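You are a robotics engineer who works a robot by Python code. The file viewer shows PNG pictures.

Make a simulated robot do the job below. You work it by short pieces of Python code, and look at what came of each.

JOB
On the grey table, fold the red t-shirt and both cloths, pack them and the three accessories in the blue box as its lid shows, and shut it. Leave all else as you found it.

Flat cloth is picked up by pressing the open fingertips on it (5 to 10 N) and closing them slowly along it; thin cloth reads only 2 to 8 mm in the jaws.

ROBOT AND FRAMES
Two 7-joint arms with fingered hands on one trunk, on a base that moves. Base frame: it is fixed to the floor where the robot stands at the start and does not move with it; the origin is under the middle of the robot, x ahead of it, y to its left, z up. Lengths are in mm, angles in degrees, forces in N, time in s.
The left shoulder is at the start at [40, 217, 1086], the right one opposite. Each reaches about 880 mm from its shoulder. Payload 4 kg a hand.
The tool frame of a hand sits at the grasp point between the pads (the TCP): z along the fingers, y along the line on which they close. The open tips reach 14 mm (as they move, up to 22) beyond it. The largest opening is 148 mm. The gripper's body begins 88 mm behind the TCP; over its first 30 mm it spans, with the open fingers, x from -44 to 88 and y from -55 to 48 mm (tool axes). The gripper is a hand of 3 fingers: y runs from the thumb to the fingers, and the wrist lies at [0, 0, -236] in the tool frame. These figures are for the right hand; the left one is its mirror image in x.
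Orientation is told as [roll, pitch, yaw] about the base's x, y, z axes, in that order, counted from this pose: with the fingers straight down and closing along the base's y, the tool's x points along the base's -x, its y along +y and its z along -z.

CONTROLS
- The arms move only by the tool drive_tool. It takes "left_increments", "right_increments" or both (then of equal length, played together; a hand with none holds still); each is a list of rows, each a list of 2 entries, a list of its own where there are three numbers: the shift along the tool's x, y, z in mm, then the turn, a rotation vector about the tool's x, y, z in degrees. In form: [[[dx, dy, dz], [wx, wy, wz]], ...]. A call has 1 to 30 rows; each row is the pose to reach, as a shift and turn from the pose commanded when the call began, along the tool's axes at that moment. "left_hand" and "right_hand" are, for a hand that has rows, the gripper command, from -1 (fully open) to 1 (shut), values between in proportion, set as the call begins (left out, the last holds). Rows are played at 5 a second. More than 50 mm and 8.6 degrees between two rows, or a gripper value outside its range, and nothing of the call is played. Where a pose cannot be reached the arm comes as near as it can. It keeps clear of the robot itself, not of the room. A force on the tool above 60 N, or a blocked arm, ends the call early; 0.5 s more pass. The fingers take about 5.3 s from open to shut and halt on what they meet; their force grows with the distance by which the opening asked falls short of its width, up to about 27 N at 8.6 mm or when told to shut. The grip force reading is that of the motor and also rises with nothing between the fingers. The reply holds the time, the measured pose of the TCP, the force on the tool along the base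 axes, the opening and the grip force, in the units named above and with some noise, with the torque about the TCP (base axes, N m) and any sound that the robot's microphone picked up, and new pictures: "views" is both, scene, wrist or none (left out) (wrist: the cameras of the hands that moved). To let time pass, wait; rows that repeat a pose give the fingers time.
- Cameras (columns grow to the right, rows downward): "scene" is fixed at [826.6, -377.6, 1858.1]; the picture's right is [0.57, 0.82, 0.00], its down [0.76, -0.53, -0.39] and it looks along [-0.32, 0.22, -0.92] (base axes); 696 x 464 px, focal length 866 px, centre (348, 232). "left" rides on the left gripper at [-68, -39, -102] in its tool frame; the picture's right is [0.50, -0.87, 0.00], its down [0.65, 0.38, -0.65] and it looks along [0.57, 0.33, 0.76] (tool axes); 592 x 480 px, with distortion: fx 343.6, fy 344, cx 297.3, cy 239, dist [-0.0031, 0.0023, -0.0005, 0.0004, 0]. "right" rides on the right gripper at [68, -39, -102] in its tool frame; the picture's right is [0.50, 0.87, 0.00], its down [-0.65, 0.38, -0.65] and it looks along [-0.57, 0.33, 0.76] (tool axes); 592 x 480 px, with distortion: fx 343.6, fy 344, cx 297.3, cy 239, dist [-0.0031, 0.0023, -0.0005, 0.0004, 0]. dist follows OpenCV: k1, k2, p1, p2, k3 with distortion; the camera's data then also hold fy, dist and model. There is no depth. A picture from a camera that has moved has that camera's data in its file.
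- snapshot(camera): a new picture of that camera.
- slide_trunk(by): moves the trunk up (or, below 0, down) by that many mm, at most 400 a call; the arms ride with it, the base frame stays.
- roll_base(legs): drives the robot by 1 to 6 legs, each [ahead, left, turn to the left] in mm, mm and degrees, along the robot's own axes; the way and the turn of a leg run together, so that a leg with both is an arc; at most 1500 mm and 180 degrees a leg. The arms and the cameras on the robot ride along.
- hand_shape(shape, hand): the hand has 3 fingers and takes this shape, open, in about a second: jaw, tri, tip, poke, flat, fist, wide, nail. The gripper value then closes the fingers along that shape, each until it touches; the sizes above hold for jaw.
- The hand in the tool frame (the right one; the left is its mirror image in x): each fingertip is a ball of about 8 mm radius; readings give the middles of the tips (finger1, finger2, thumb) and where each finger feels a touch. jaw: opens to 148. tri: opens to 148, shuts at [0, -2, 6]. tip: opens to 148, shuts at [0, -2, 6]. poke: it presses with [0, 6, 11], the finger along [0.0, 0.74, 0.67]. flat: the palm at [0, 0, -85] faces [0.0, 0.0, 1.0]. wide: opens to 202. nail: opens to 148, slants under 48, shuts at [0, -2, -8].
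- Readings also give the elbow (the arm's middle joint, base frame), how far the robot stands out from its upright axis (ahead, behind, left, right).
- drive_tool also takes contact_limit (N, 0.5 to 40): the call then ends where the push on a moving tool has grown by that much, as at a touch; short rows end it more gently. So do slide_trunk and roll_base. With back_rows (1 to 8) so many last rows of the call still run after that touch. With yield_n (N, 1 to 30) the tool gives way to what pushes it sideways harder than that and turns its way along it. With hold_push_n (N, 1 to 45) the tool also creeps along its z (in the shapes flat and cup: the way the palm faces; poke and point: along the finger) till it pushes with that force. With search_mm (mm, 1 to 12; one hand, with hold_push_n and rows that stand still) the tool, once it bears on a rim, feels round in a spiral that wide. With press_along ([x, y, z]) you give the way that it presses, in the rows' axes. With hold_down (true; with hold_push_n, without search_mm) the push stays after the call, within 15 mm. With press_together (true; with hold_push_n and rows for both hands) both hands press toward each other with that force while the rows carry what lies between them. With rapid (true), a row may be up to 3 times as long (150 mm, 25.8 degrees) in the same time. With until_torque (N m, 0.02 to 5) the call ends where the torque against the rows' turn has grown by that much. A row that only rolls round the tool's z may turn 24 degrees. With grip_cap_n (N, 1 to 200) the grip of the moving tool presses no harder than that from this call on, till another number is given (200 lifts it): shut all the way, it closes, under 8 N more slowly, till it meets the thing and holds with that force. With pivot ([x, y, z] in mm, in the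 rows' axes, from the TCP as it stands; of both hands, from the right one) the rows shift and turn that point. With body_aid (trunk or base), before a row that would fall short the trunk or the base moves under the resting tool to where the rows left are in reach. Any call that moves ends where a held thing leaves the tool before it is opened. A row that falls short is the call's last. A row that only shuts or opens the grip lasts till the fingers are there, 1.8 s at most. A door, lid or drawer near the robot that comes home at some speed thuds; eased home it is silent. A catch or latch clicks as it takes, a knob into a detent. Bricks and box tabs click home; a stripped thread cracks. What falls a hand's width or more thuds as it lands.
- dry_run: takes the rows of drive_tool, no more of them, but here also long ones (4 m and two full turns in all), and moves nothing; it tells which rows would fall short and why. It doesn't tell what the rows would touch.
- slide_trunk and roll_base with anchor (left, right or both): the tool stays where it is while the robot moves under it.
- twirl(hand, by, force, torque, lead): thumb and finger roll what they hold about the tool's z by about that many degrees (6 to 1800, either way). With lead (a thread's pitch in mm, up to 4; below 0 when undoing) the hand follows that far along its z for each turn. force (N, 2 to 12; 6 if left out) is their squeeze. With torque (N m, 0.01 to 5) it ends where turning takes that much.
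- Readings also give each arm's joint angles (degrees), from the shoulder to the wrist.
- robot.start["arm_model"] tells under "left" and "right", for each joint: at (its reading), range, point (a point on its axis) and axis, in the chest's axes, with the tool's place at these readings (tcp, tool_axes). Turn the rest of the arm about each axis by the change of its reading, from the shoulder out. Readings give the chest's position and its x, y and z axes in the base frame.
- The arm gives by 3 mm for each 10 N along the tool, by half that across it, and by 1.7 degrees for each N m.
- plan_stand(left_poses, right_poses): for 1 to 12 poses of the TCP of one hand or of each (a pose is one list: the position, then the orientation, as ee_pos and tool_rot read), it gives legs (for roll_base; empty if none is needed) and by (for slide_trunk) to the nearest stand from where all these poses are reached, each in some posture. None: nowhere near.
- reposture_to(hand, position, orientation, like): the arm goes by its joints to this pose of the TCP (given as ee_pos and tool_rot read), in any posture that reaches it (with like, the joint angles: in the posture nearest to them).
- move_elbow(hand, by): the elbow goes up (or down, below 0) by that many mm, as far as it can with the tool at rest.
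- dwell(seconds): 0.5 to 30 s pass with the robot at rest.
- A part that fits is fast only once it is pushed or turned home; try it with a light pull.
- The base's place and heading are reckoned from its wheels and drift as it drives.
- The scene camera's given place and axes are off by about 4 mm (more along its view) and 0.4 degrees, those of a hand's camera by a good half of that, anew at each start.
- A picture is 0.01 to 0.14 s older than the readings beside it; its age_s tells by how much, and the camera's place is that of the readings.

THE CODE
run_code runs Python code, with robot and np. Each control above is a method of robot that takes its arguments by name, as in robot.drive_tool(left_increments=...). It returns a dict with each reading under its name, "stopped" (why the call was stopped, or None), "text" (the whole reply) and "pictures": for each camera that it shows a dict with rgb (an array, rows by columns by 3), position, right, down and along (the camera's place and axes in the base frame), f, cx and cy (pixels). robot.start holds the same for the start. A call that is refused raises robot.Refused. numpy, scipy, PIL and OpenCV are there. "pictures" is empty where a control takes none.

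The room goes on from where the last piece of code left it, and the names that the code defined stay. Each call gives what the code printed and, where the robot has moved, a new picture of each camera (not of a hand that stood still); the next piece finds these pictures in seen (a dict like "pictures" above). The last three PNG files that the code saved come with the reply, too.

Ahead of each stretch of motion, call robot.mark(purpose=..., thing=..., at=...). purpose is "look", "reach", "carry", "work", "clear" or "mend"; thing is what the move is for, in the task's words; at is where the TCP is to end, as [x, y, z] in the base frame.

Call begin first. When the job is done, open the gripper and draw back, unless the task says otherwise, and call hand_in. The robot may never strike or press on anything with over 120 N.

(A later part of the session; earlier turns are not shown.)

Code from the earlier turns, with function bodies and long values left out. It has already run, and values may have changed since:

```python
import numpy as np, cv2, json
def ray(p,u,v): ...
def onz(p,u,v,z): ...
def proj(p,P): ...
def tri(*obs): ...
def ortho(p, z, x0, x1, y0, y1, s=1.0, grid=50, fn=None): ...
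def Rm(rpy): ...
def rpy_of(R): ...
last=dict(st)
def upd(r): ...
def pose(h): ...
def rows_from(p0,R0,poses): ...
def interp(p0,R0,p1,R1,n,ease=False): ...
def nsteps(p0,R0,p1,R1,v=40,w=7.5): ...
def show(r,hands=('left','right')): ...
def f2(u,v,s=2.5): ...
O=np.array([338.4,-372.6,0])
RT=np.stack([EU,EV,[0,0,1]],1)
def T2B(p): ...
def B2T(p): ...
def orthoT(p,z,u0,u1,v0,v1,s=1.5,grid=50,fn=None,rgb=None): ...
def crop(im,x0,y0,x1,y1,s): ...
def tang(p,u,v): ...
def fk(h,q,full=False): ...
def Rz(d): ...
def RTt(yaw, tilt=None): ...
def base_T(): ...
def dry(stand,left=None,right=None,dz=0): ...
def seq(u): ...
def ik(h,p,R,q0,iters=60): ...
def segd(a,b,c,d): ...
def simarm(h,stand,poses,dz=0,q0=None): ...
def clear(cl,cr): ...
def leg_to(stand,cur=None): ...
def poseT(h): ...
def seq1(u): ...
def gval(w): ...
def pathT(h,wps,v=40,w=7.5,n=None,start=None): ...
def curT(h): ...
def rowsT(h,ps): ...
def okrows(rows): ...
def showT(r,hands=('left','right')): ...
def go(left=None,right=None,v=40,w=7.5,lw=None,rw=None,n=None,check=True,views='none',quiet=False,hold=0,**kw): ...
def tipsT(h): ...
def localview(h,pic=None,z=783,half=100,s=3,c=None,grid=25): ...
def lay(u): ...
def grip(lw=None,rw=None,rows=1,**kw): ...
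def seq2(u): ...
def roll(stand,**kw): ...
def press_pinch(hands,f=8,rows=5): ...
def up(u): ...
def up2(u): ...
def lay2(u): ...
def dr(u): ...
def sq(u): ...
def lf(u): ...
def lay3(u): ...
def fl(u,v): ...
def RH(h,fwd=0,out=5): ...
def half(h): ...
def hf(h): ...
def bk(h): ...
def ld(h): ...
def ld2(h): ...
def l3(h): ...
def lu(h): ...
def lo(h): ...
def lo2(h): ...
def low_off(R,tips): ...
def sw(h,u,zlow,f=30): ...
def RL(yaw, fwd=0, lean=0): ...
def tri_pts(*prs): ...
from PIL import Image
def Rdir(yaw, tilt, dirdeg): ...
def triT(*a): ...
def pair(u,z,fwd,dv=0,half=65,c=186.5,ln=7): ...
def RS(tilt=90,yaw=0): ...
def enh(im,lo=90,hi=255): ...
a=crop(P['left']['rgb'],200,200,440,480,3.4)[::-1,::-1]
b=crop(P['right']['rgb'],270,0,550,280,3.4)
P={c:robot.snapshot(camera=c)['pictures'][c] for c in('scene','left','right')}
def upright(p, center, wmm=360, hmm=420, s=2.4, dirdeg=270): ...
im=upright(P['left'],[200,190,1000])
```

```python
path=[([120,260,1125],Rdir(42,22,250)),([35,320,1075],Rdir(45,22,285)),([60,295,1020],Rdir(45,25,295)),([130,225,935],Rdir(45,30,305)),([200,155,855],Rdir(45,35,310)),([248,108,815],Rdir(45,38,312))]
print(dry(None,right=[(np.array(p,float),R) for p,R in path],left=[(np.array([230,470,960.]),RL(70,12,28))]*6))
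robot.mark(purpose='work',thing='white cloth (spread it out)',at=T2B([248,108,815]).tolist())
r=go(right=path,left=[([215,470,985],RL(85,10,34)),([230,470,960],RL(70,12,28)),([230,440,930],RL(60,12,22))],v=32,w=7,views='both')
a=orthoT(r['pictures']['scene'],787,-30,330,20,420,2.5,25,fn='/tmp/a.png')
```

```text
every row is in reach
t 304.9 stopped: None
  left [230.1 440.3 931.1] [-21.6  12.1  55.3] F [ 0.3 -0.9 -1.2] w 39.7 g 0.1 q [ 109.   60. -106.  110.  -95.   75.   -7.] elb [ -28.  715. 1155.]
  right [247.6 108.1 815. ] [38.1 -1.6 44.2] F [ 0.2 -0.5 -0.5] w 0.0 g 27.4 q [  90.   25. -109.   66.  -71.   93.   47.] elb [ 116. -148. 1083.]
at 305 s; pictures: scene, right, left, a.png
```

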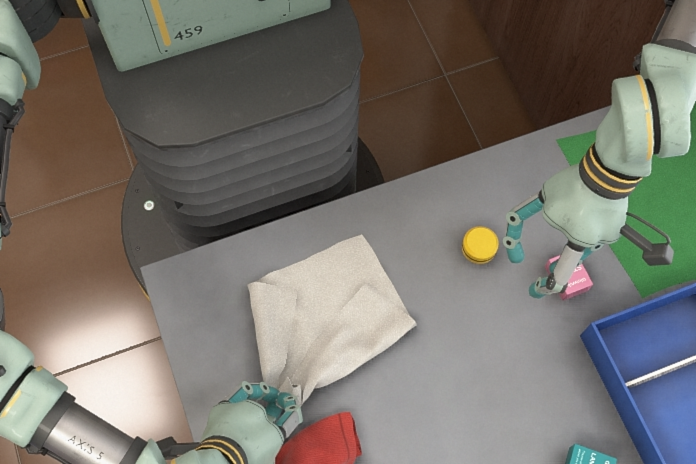

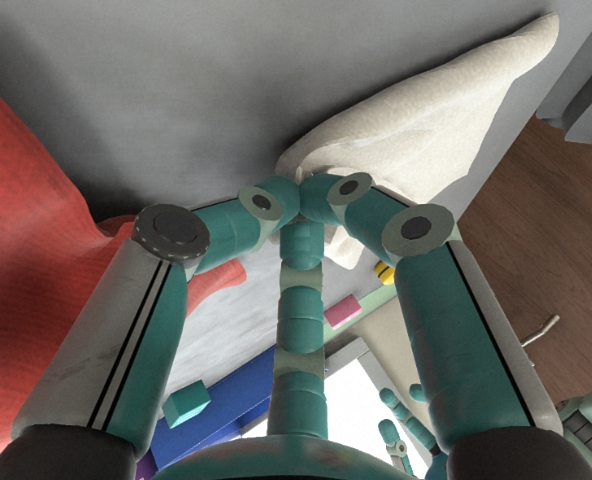

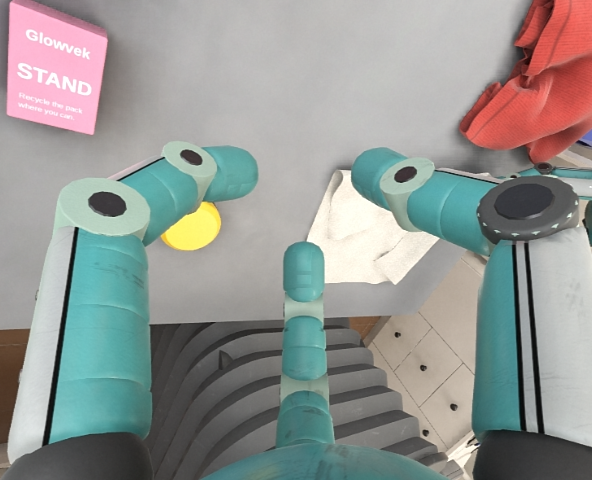

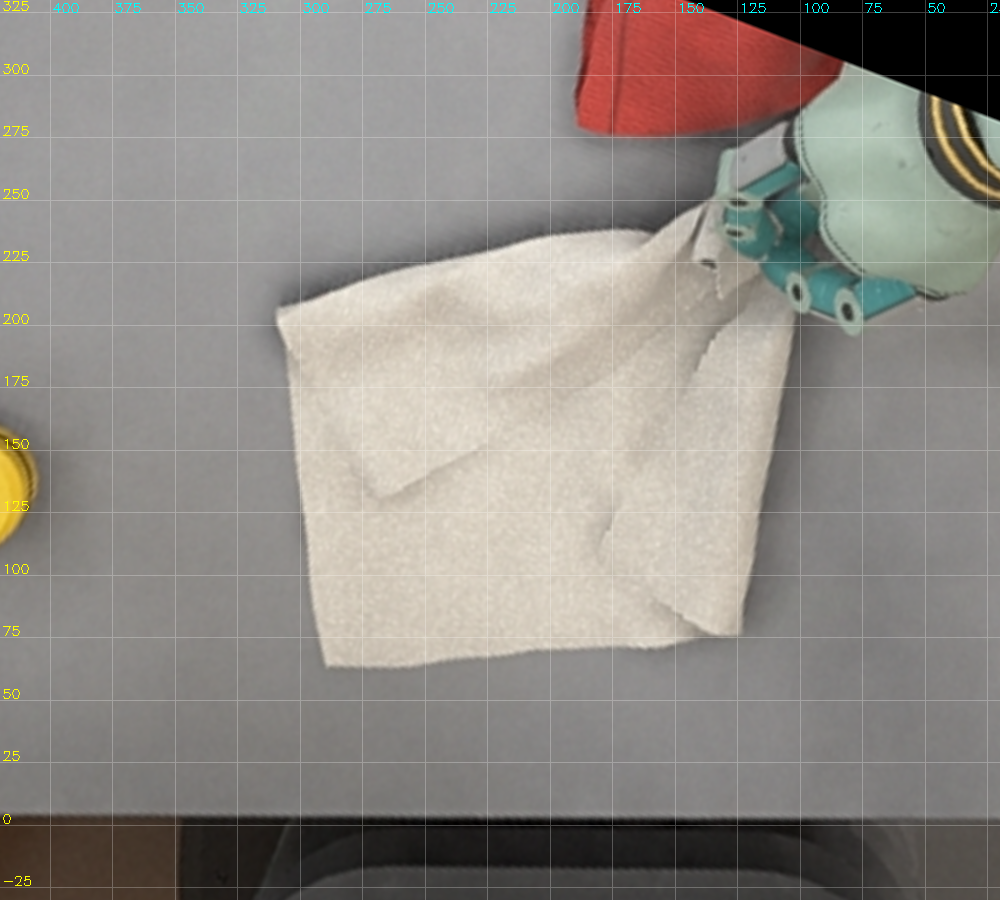

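```python
robot.mark(purpose='reach',thing='white cloth (second corner)',at=T2B([138,265,800]).tolist())
l0=r['pictures']['left']
r=go(left=[([175,330,890],RL(68,5,10)),([138,266,840],RL(72,0,0))],lw=32,v=30,views='both')
P=r['pictures']
Image.fromarray(enh(crop(P['left']['rgb'],150,0,450,260,3.6),120)).save('/tmp/a.png')
Image.fromarray(np.hstack([enh(orthoT(p,787,40,260,160,340,4,20),100) for p in(l0,P['left'])])).save('/tmp/b.png')
```

```text
t 307.8 stopped: None
  left [137.9 265.7 840.9] [ 0.  -0.2 71.9] F [ 0.6 -0.2 -0.5] w 31.3 g 0.0 q [ 104.   23. -110.  118. -110.   84.   50.] elb [ 112.  530. 1168.]
at 308 s; pictures: scene, left, a.png, b.png
```

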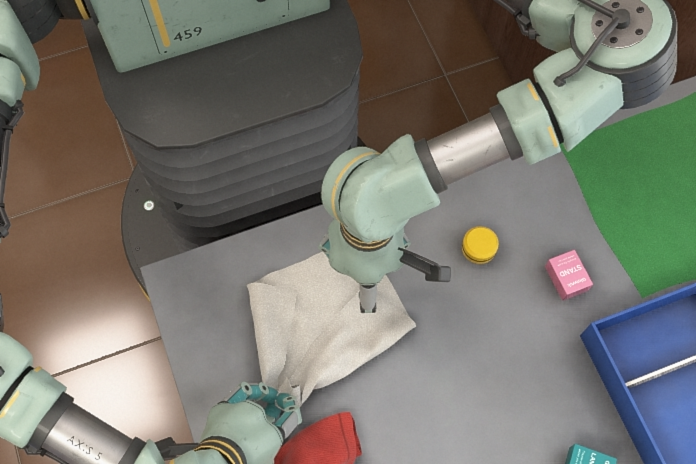

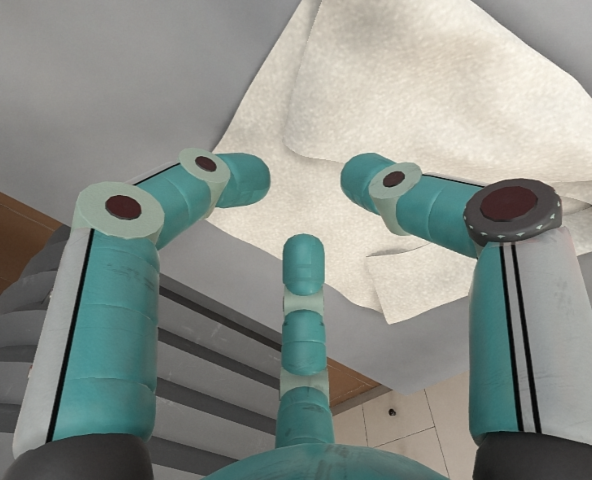

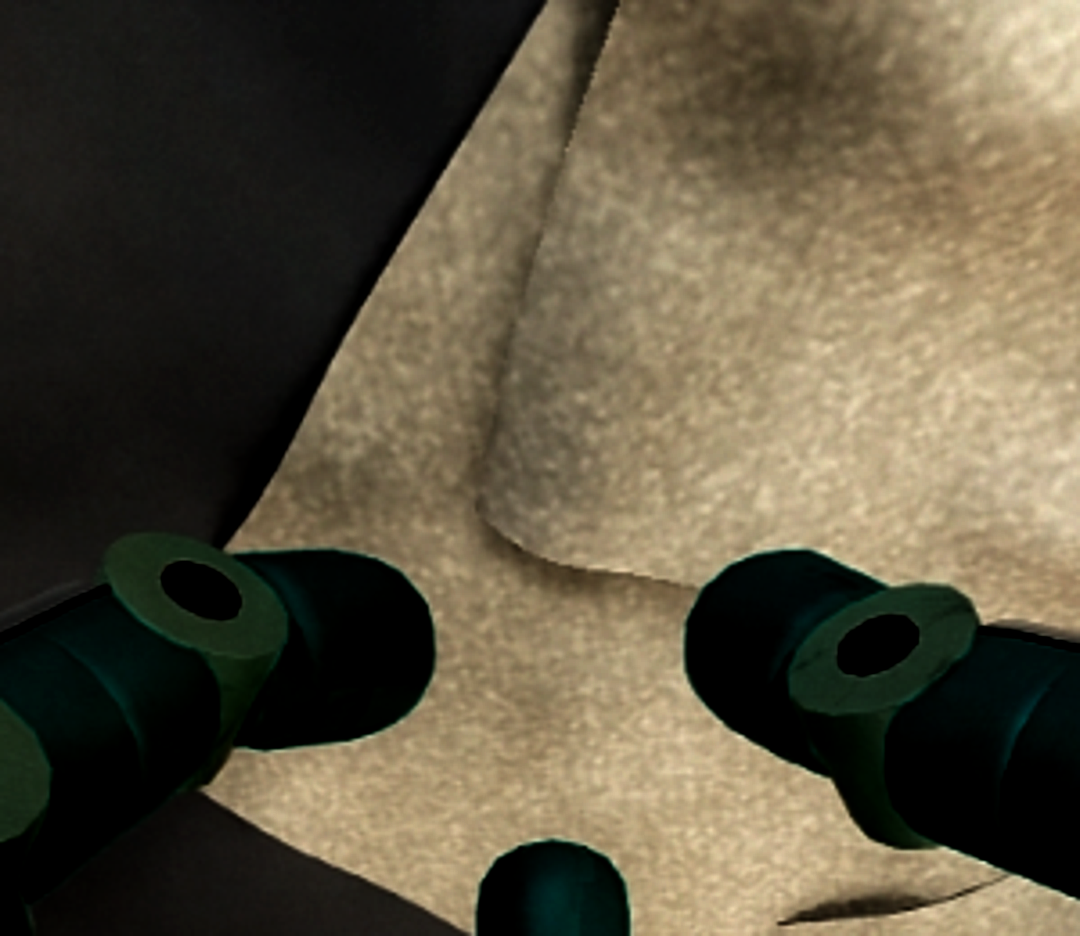

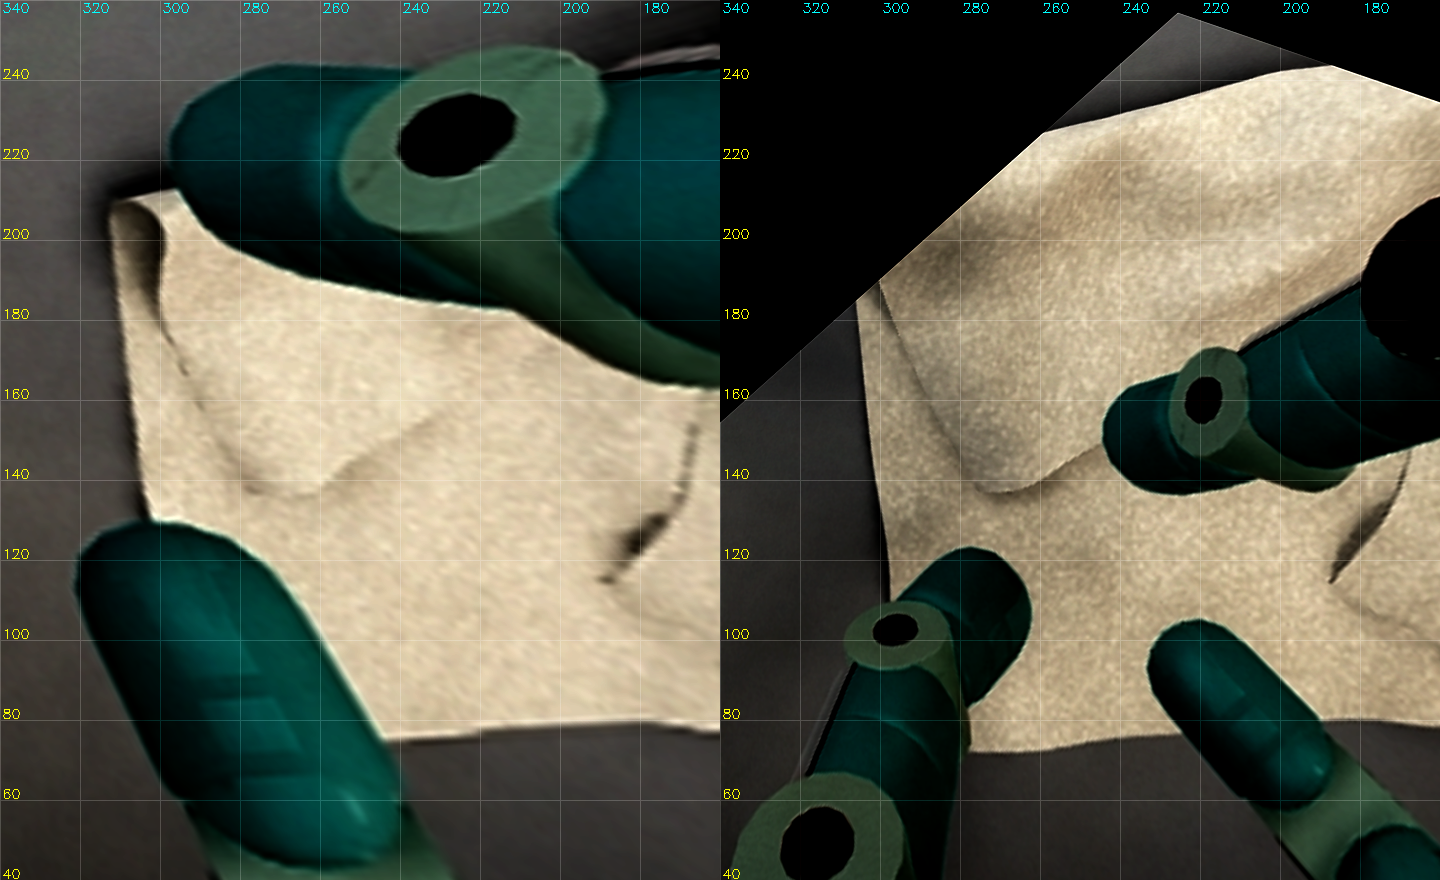

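```python
robot.mark(purpose='reach',thing='white cloth (second corner)',at=T2B([148,268,799]).tolist())
r=go(left=[([148,268,802],RL(72,0,0))],v=18)
r=press_pinch(['left'],f=3.5,rows=5)
p=poseT('left')[0]
robot.mark(purpose='work',thing='white cloth (open the flap)',at=T2B(p+[10,3,35]).tolist())
r=go(left=[(p+[10,3,35],RL(72,0,0))],v=14,views='both')
P=r['pictures']
Image.fromarray(enh(crop(P['left']['rgb'],150,0,450,330,3),100)).save('/tmp/a.png')
rr=robot.snapshot(camera='right')['pictures']['right']
Image.fromarray(crop(rr['rgb'],250,0,592,330,3)).save('/tmp/b.png')
```

```text
t 308.9 stopped: None
  left [147.7 269.2 802.7] [ 0.  -0.2 71.9] F [ 0.8 -0.7 -0.6] w 31.3 g 0.1 q [ 100.   23. -113.  116. -114.   82.   50.] elb [ 118.  529. 1141.]
t 310.4 stopped: None
  left [147.9 269.4 796. ] [ 0.  -0.2 71.9] F [ 0.6 -0.8  1.2] w 31.3 g 0.1 q [  99.   22. -113.  116. -114.   81.   50.] elb [ 118.  528. 1136.]
t 312.5 stopped: None
  left [147.9 268.7 796.5] [-0.1 -0.2 71.9] F [ 0.5 -1.2  2.1] w 0.0 g 27.1 q [  99.   22. -113.  116. -114.   81.   50.] elb [ 118.  527. 1137.]
[[[-8.6, 5.5, 7.2], [8.2, 3.3, 5.4], [-0.3, -8.2, 5.7]]]
t 313.6 stopped: None
  left [157.7 271.9 830.3] [ 0.  -0.2 71.9] F [ 0.4 -0.8 -1.6] w 0.0 g 26.6 q [ 103.   23. -111.  114. -110.   84.   46.] elb [ 113.  533. 1159.]
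at 314 s; pictures: scene, left, a.png, b.png
```

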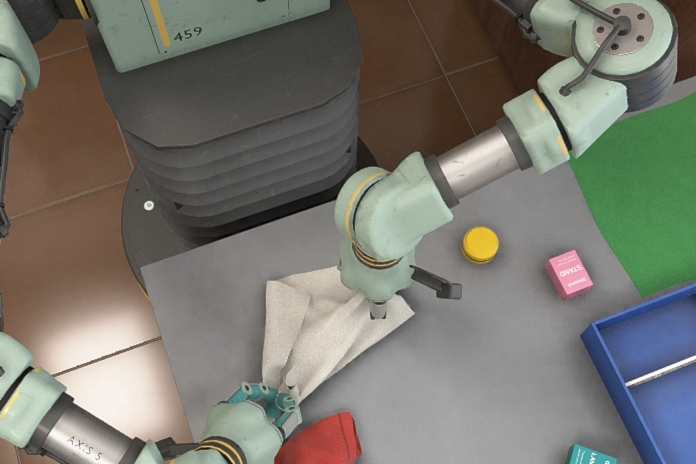

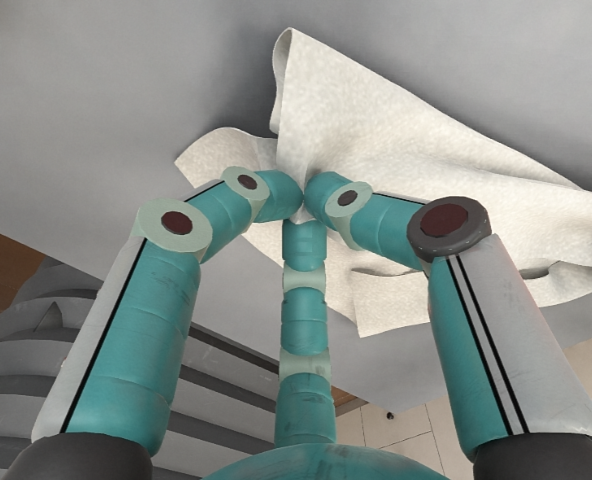

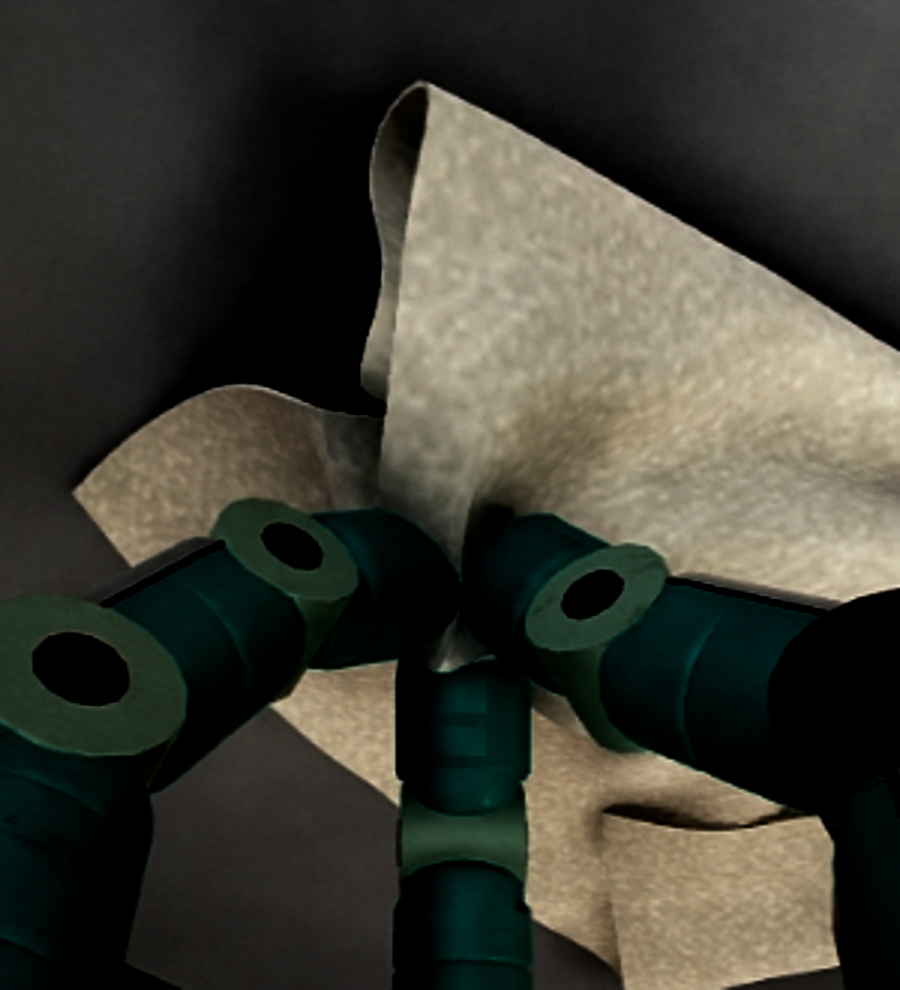

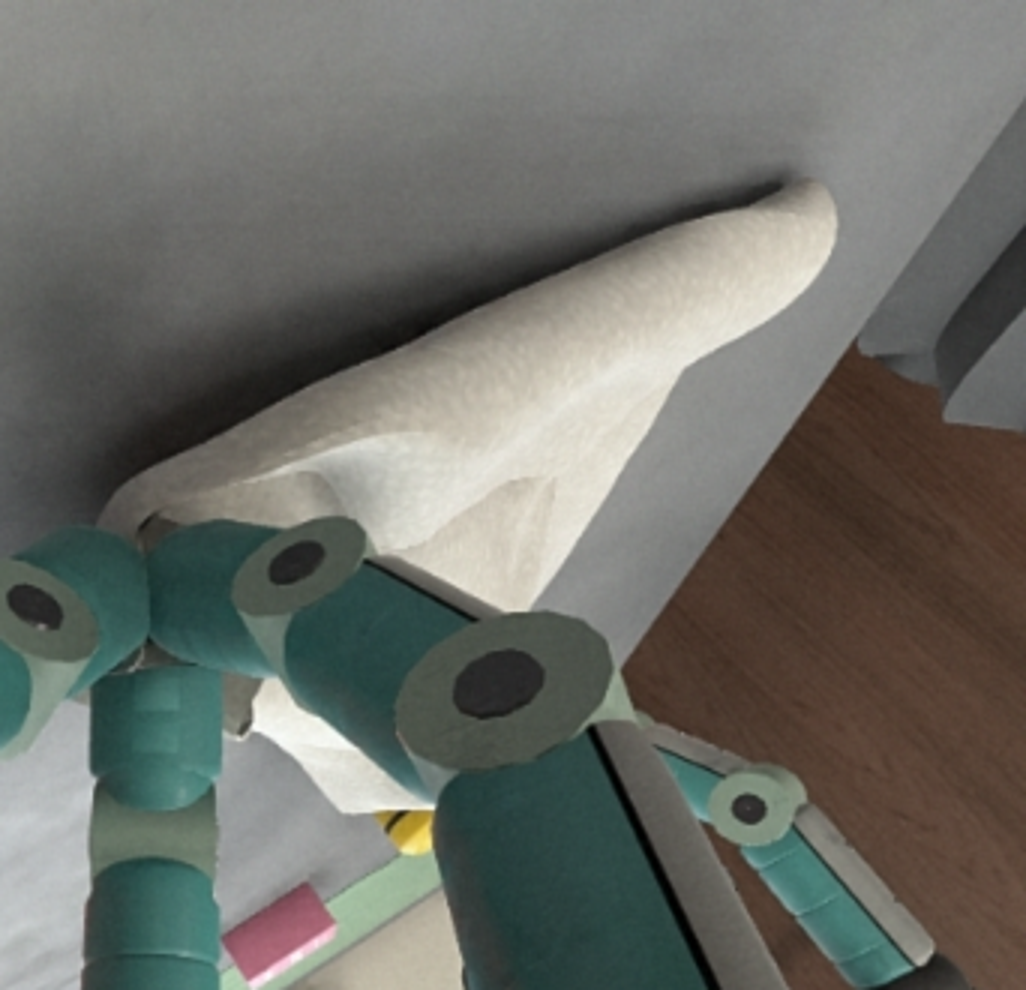

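```python
robot.mark(purpose='mend',thing='white cloth (take the top layer only)',at=T2B([150,270,803]).tolist())
r=go(left=[([150,270,800],RL(72,0,0))],v=16)
r=grip(lw=14,rows=1,views='wrist');a1=r['pictures']['left']['rgb']
r=go(left=[([151,270,804],RL(72,0,0))],v=16,views='wrist');a2=r['pictures']['left']['rgb']
Image.fromarray(np.hstack([enh(crop(x,200,60,420,280,3.5),70) for x in(a1,a2)])).save('/tmp/a.png')
```

```text
t 315.0 stopped: None
  left [149.9 270.4 799.1] [ 0.1  0.3 71.9] F [ 0.9 -1.5  0.1] w 0.0 g 26.2 q [  99.   23. -113.  115. -114.   82.   49.] elb [ 117.  532. 1137.]
t 316.1 stopped: None
  left [149.9 270.6 799.1] [ 0.1  0.3 71.9] F [ 0.8 -1.2  0. ] w 15.9 g 0.0 q [  99.   23. -113.  115. -114.   82.   49.] elb [ 117.  532. 1136.]
t 316.8 stopped: None
  left [151.  270.3 803. ] [ 0.1  0.3 71.9] F [ 0.4 -1.1 -1. ] w 15.1 g 0.1 q [ 100.   23. -112.  115. -113.   82.   49.] elb [ 117.  532. 1139.]
at 317 s; pictures: scene, left, a.png
```

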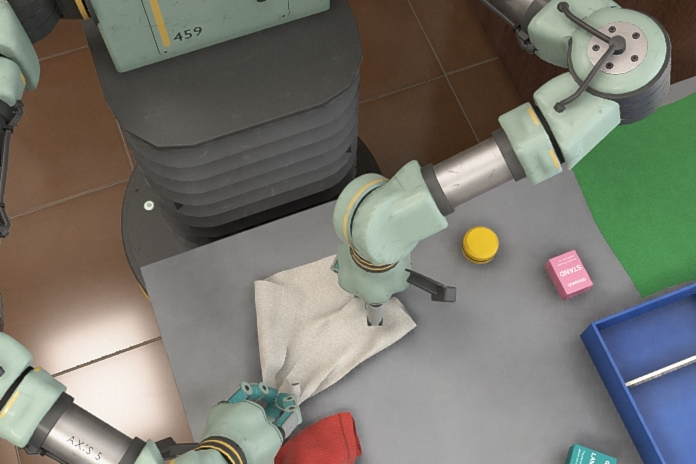

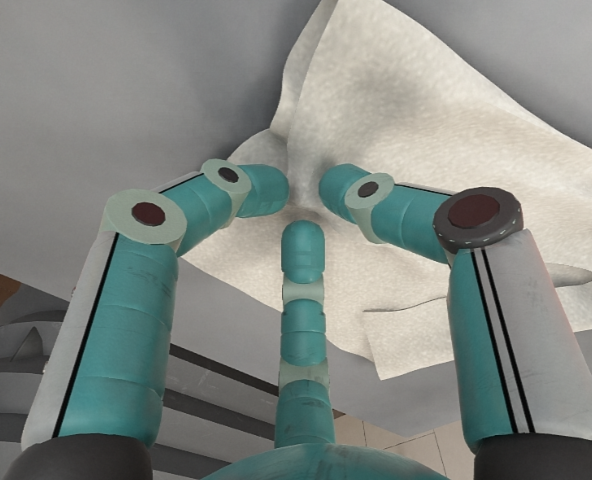

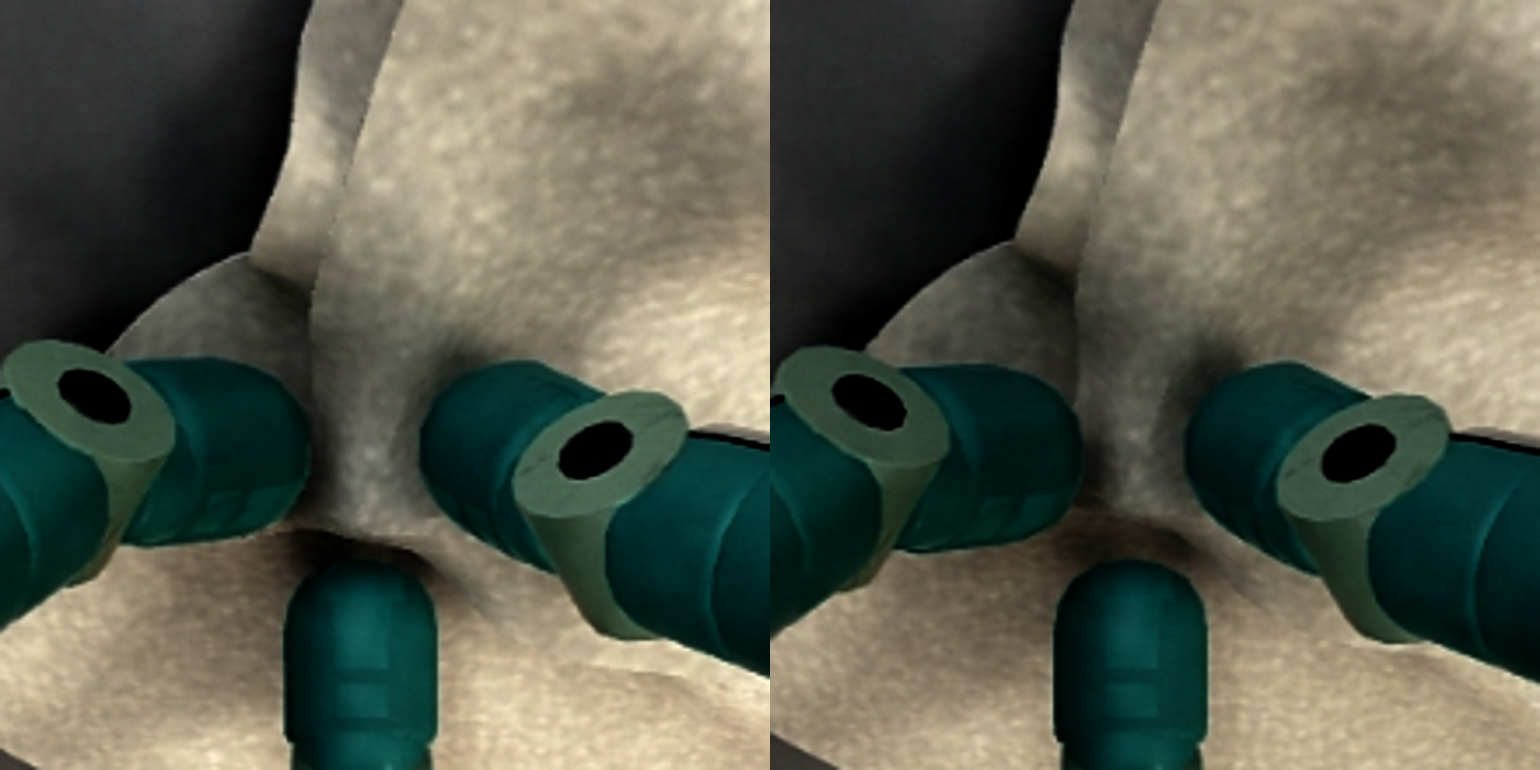

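```python
r=grip(lw=0,rows=1)
print(last['left_fingertips'])
robot.mark(purpose='work',thing='white cloth (open the flap)',at=T2B([166,274,832]).tolist())
r=go(left=[([166,274,832],RL(72,0,0))],v=14,views='both')
Image.fromarray(enh(crop(r['pictures']['left']['rgb'],150,0,450,330,3),80)).save('/tmp/a.png')
```

```text
t 318.1 stopped: None
  left [151.  270.3 803.1] [ 0.1  0.3 71.9] F [ 0.7 -1.2 -0.8] w 0.0 g 14.5 q [ 100.   23. -112.  115. -113.   82.   49.] elb [ 117.  532. 1139.]
[[-6.4, 5.1, 8.8], [7.4, 4.9, 9.2], [-0.2, -6.0, 9.1]]
t 319.4 stopped: None
  left [165.6 274.3 830.7] [ 0.1  0.3 71.9] F [-0.2 -1.2 -0.6] w 0.0 g 2.6 q [ 103.   24. -111.  113. -110.   84.   44.] elb [ 112.  537. 1157.]
at 320 s; pictures: scene, left, a.png
```

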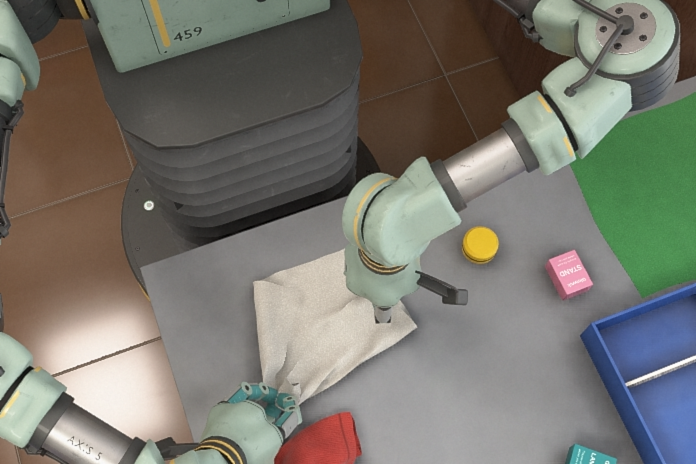

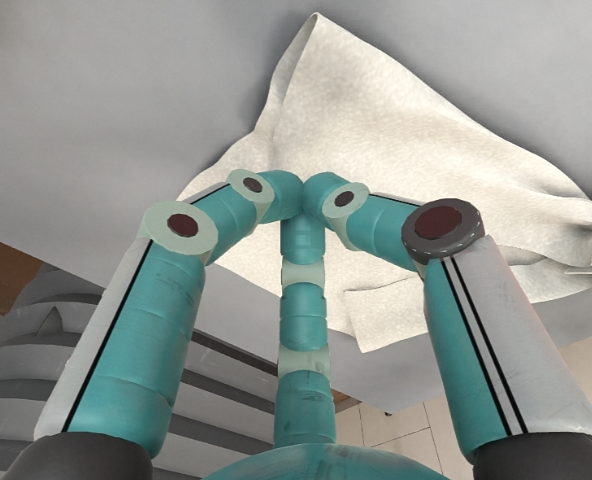

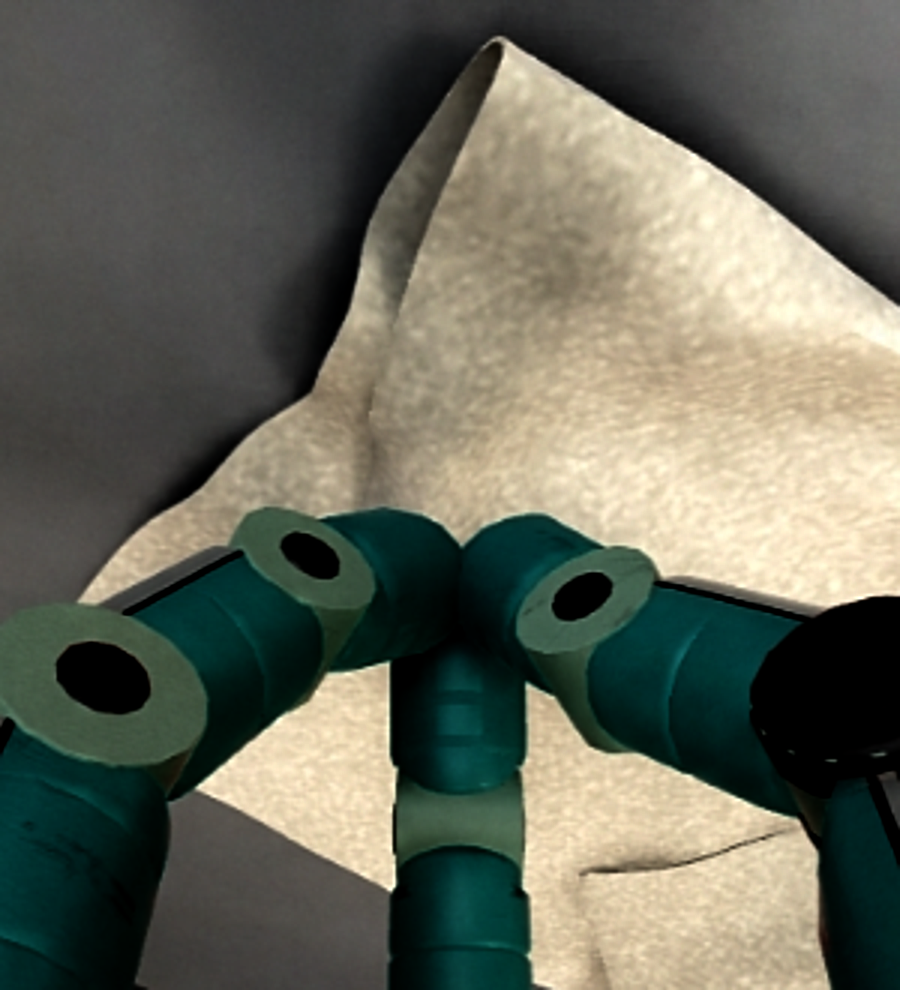

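```python
P=r['pictures']
Image.fromarray(np.hstack([orthoT(P['scene'],785,0,300,60,360,3,25),orthoT(P['left'],785,0,300,60,360,3,25)])).save('/tmp/a.png')
```

```text
at 320 s; pictures: a.png
```

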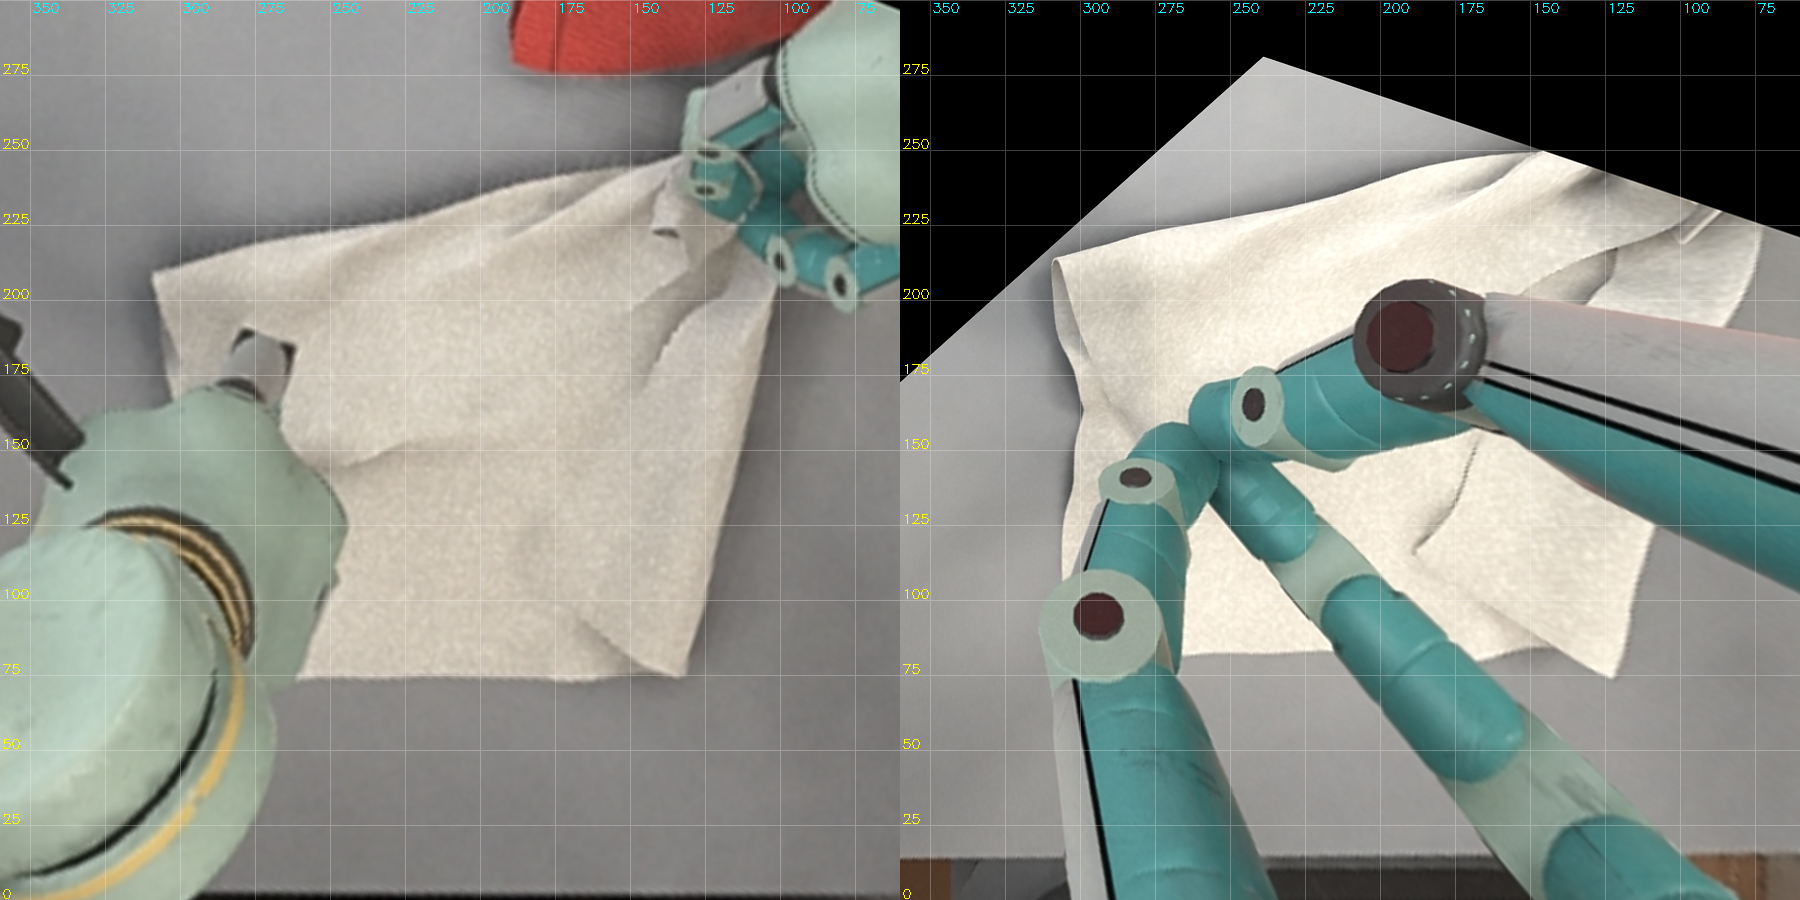

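```python
robot.mark(purpose='reach',thing='white cloth (near-left corner)',at=T2B([88,292,799]).tolist())
r=go(left=[([125,284,842],RL(60,0,0)),([88,292,832],RL(47,0,0))],lw=40,v=22,views='both')
Image.fromarray(localview('left',r['pictures']['left'],783,80,4)).save('/tmp/a.png')
```

```text
t 321.1 stopped: None
  left [ 88.2 292.  831.4] [-0.1  0.2 47.3] F [ 0.5 -0.9 -0.5] w 39.2 g 0.0 q [ 105.   27. -113.  130. -114.   82.   35.] elb [ 103.  554. 1168.]
at 321 s; pictures: scene, left, a.png
```

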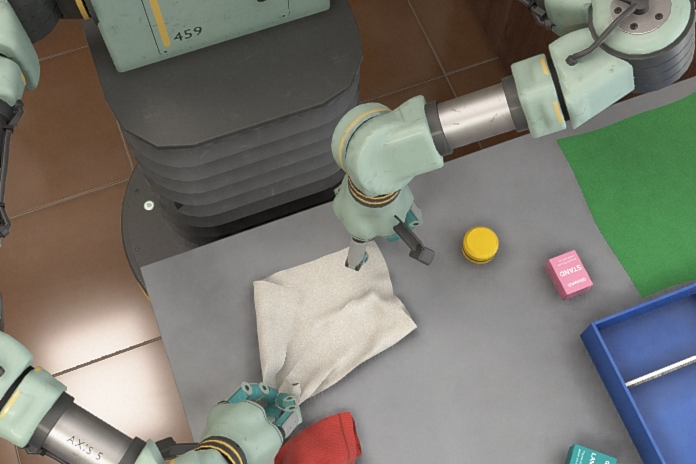

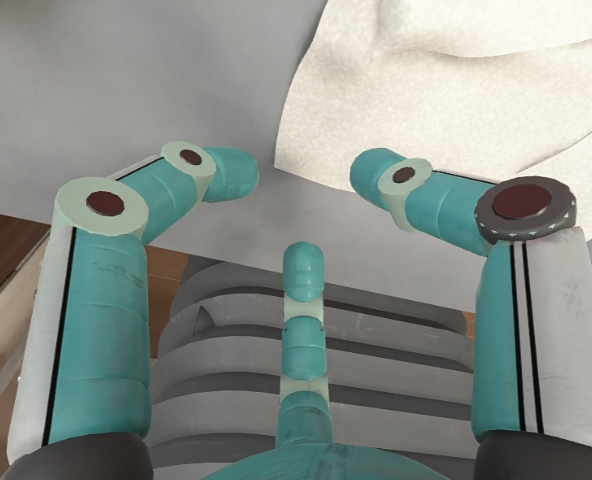

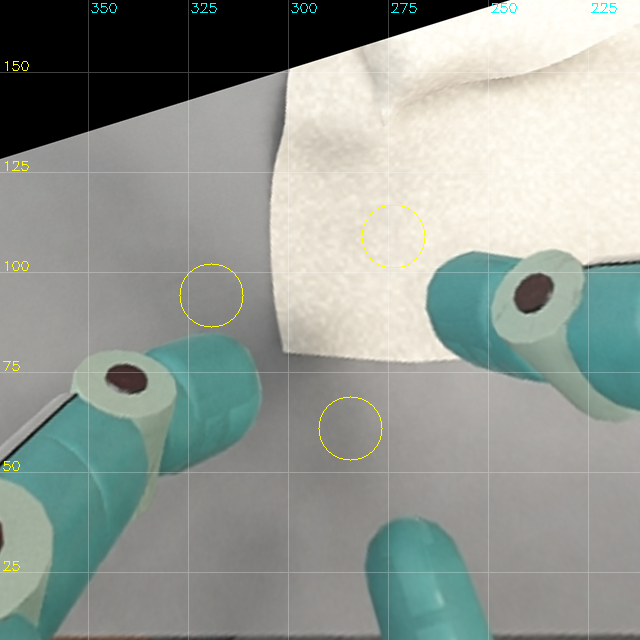

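```python
r=go(left=[([86,295,802],RL(47,0,0))],v=18,quiet=True)
r=press_pinch(['left'],f=6,rows=4)
robot.mark(purpose='work',thing='white cloth (shake the flaps open)',at=T2B([80,304,930]).tolist())
RB2=poseT('right')[1]
r=go(left=[([84,299,850],RL(47,0,3)),([80,304,925],RL(47,0,8))],right=[([250,106,860],RB2),([252,104,935],RB2)],v=28,views='both')
if r['stopped']: r=go(left=[([80,304,925],RL(47,0,8))],right=[([252,104,935],RB2)],v=28,views='both')
Image.fromarray(enh(crop(r['pictures']['scene']['rgb'],200,200,450,440,4),40,230)).save('/tmp/a.png')
```

```text
t 323.4 stopped: None
  left [ 85.9 294.8 795.2] [-0.1  0.2 47.3] F [0.1 0.6 6.9] w 39.7 g 0.1 q [ 101.   26. -117.  130. -119.   79.   38.] elb [ 108.  550. 1145.]
t 326.4 stopped: None
  left [ 86.5 294.8 795.5] [-0.1  0.2 47.3] F [ 1.  -1.1  4. ] w 1.4 g 27.0 q [ 101.   26. -117.  130. -119.   79.   38.] elb [ 108.  551. 1145.]
[[[-5.9, 4.9, 6.1], [6.3, 4.2, 5.0], [0.5, -8.8, 4.7]]]
t 328.8 stopped: None
  left [ 79.2 304.3 922.6] [-5.   5.9 46.8] F [ 0.1 -2.  -1.6] w 1.4 g 27.3 q [ 115.   37. -105.  134.  -99.   82.   26.] elb [  58.  609. 1214.]
  right [251.8 104.2 934.6] [38.  -1.7 44.2] F [-0.2  0.  -1.2] w 0.0 g 27.2 q [ 102.   26. -108.   67.  -70.  104.   47.] elb [ 109. -154. 1152.]
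at 329 s; pictures: scene, right, left, a.png
```

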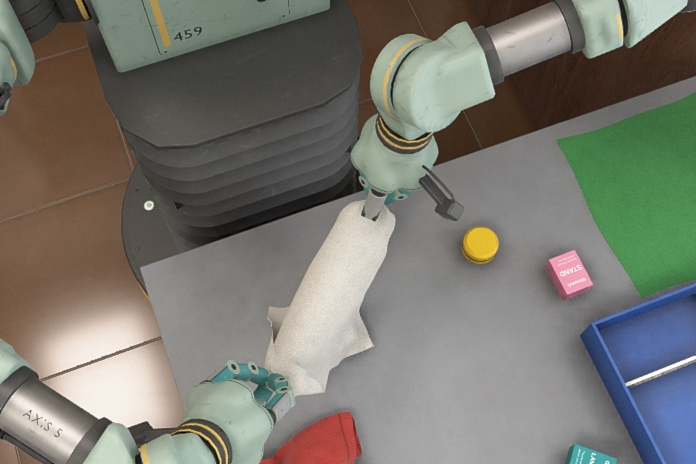

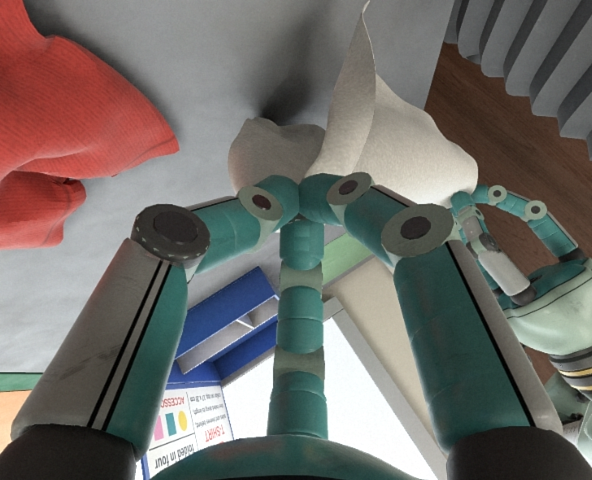

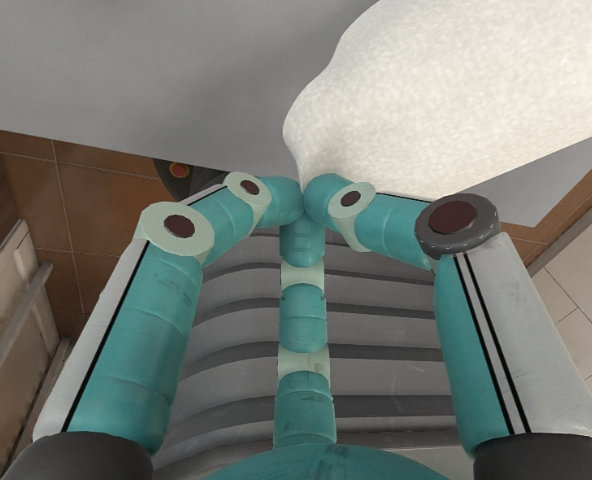

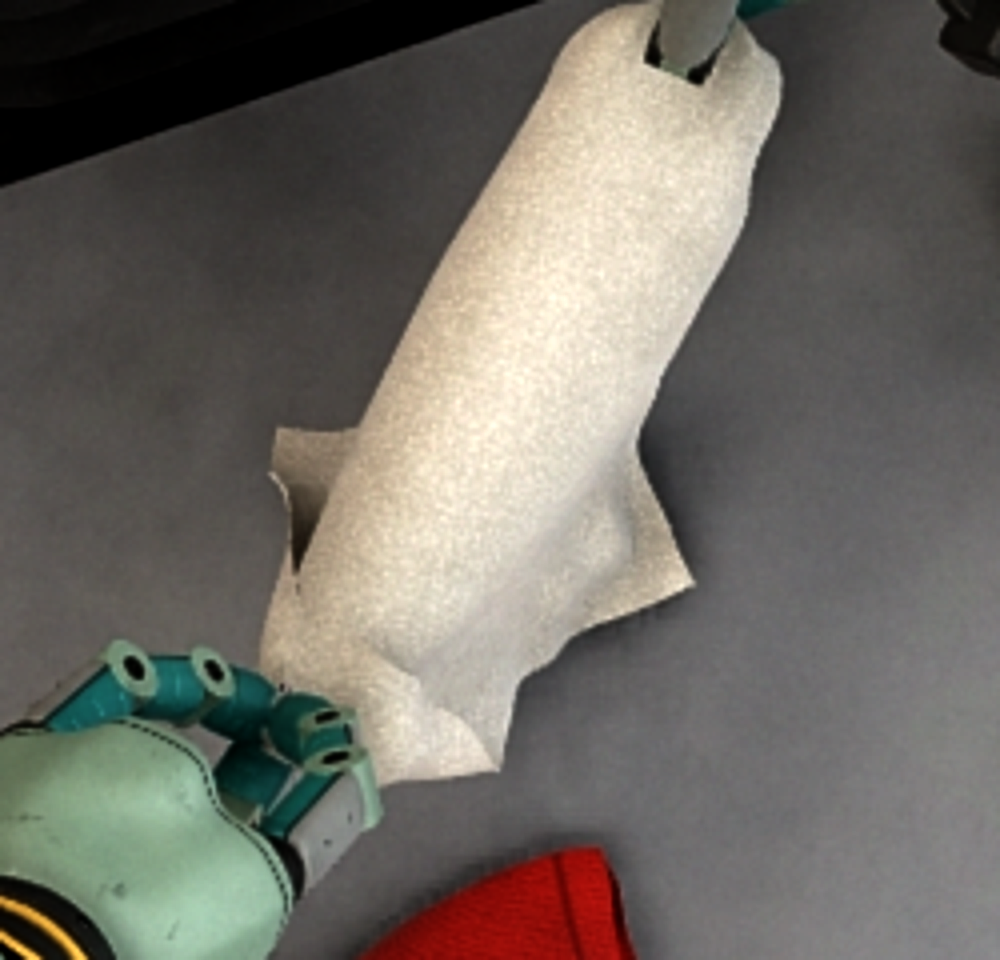

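```python
robot.mark(purpose='work',thing='white cloth (spread it out)',at=T2B([64,316,803]).tolist())
RB3=Rdir(45,30,305)
r=go(left=[([70,312,860],RL(47,0,5)),([62,318,804],RL(47,0,3))],right=[([248,106,870],RB2),([242,108,810],RB3)],v=24,views='both')
Image.fromarray(orthoT(r['pictures']['scene'],787,-20,330,20,400,2.6,25)).save('/tmp/a.png')
```

```text
t 330.8 stopped: None
  left [ 61.3 318.3 801.8] [-2.1  2.2 46.8] F [ 1.1 -1.6 -0.7] w 1.4 g 26.3 q [ 101.   33. -116.  138. -122.   79.   39.] elb [  91.  589. 1140.]
  right [241.2 108.9 809.8] [29.7 -5.1 43.6] F [-0.5  0.8 -0.5] w 0.0 g 27.5 q [  93.   29. -110.   79.  -75.   80.   60.] elb [ 107. -170. 1099.]
at 331 s; pictures: scene, right, left, a.png
```

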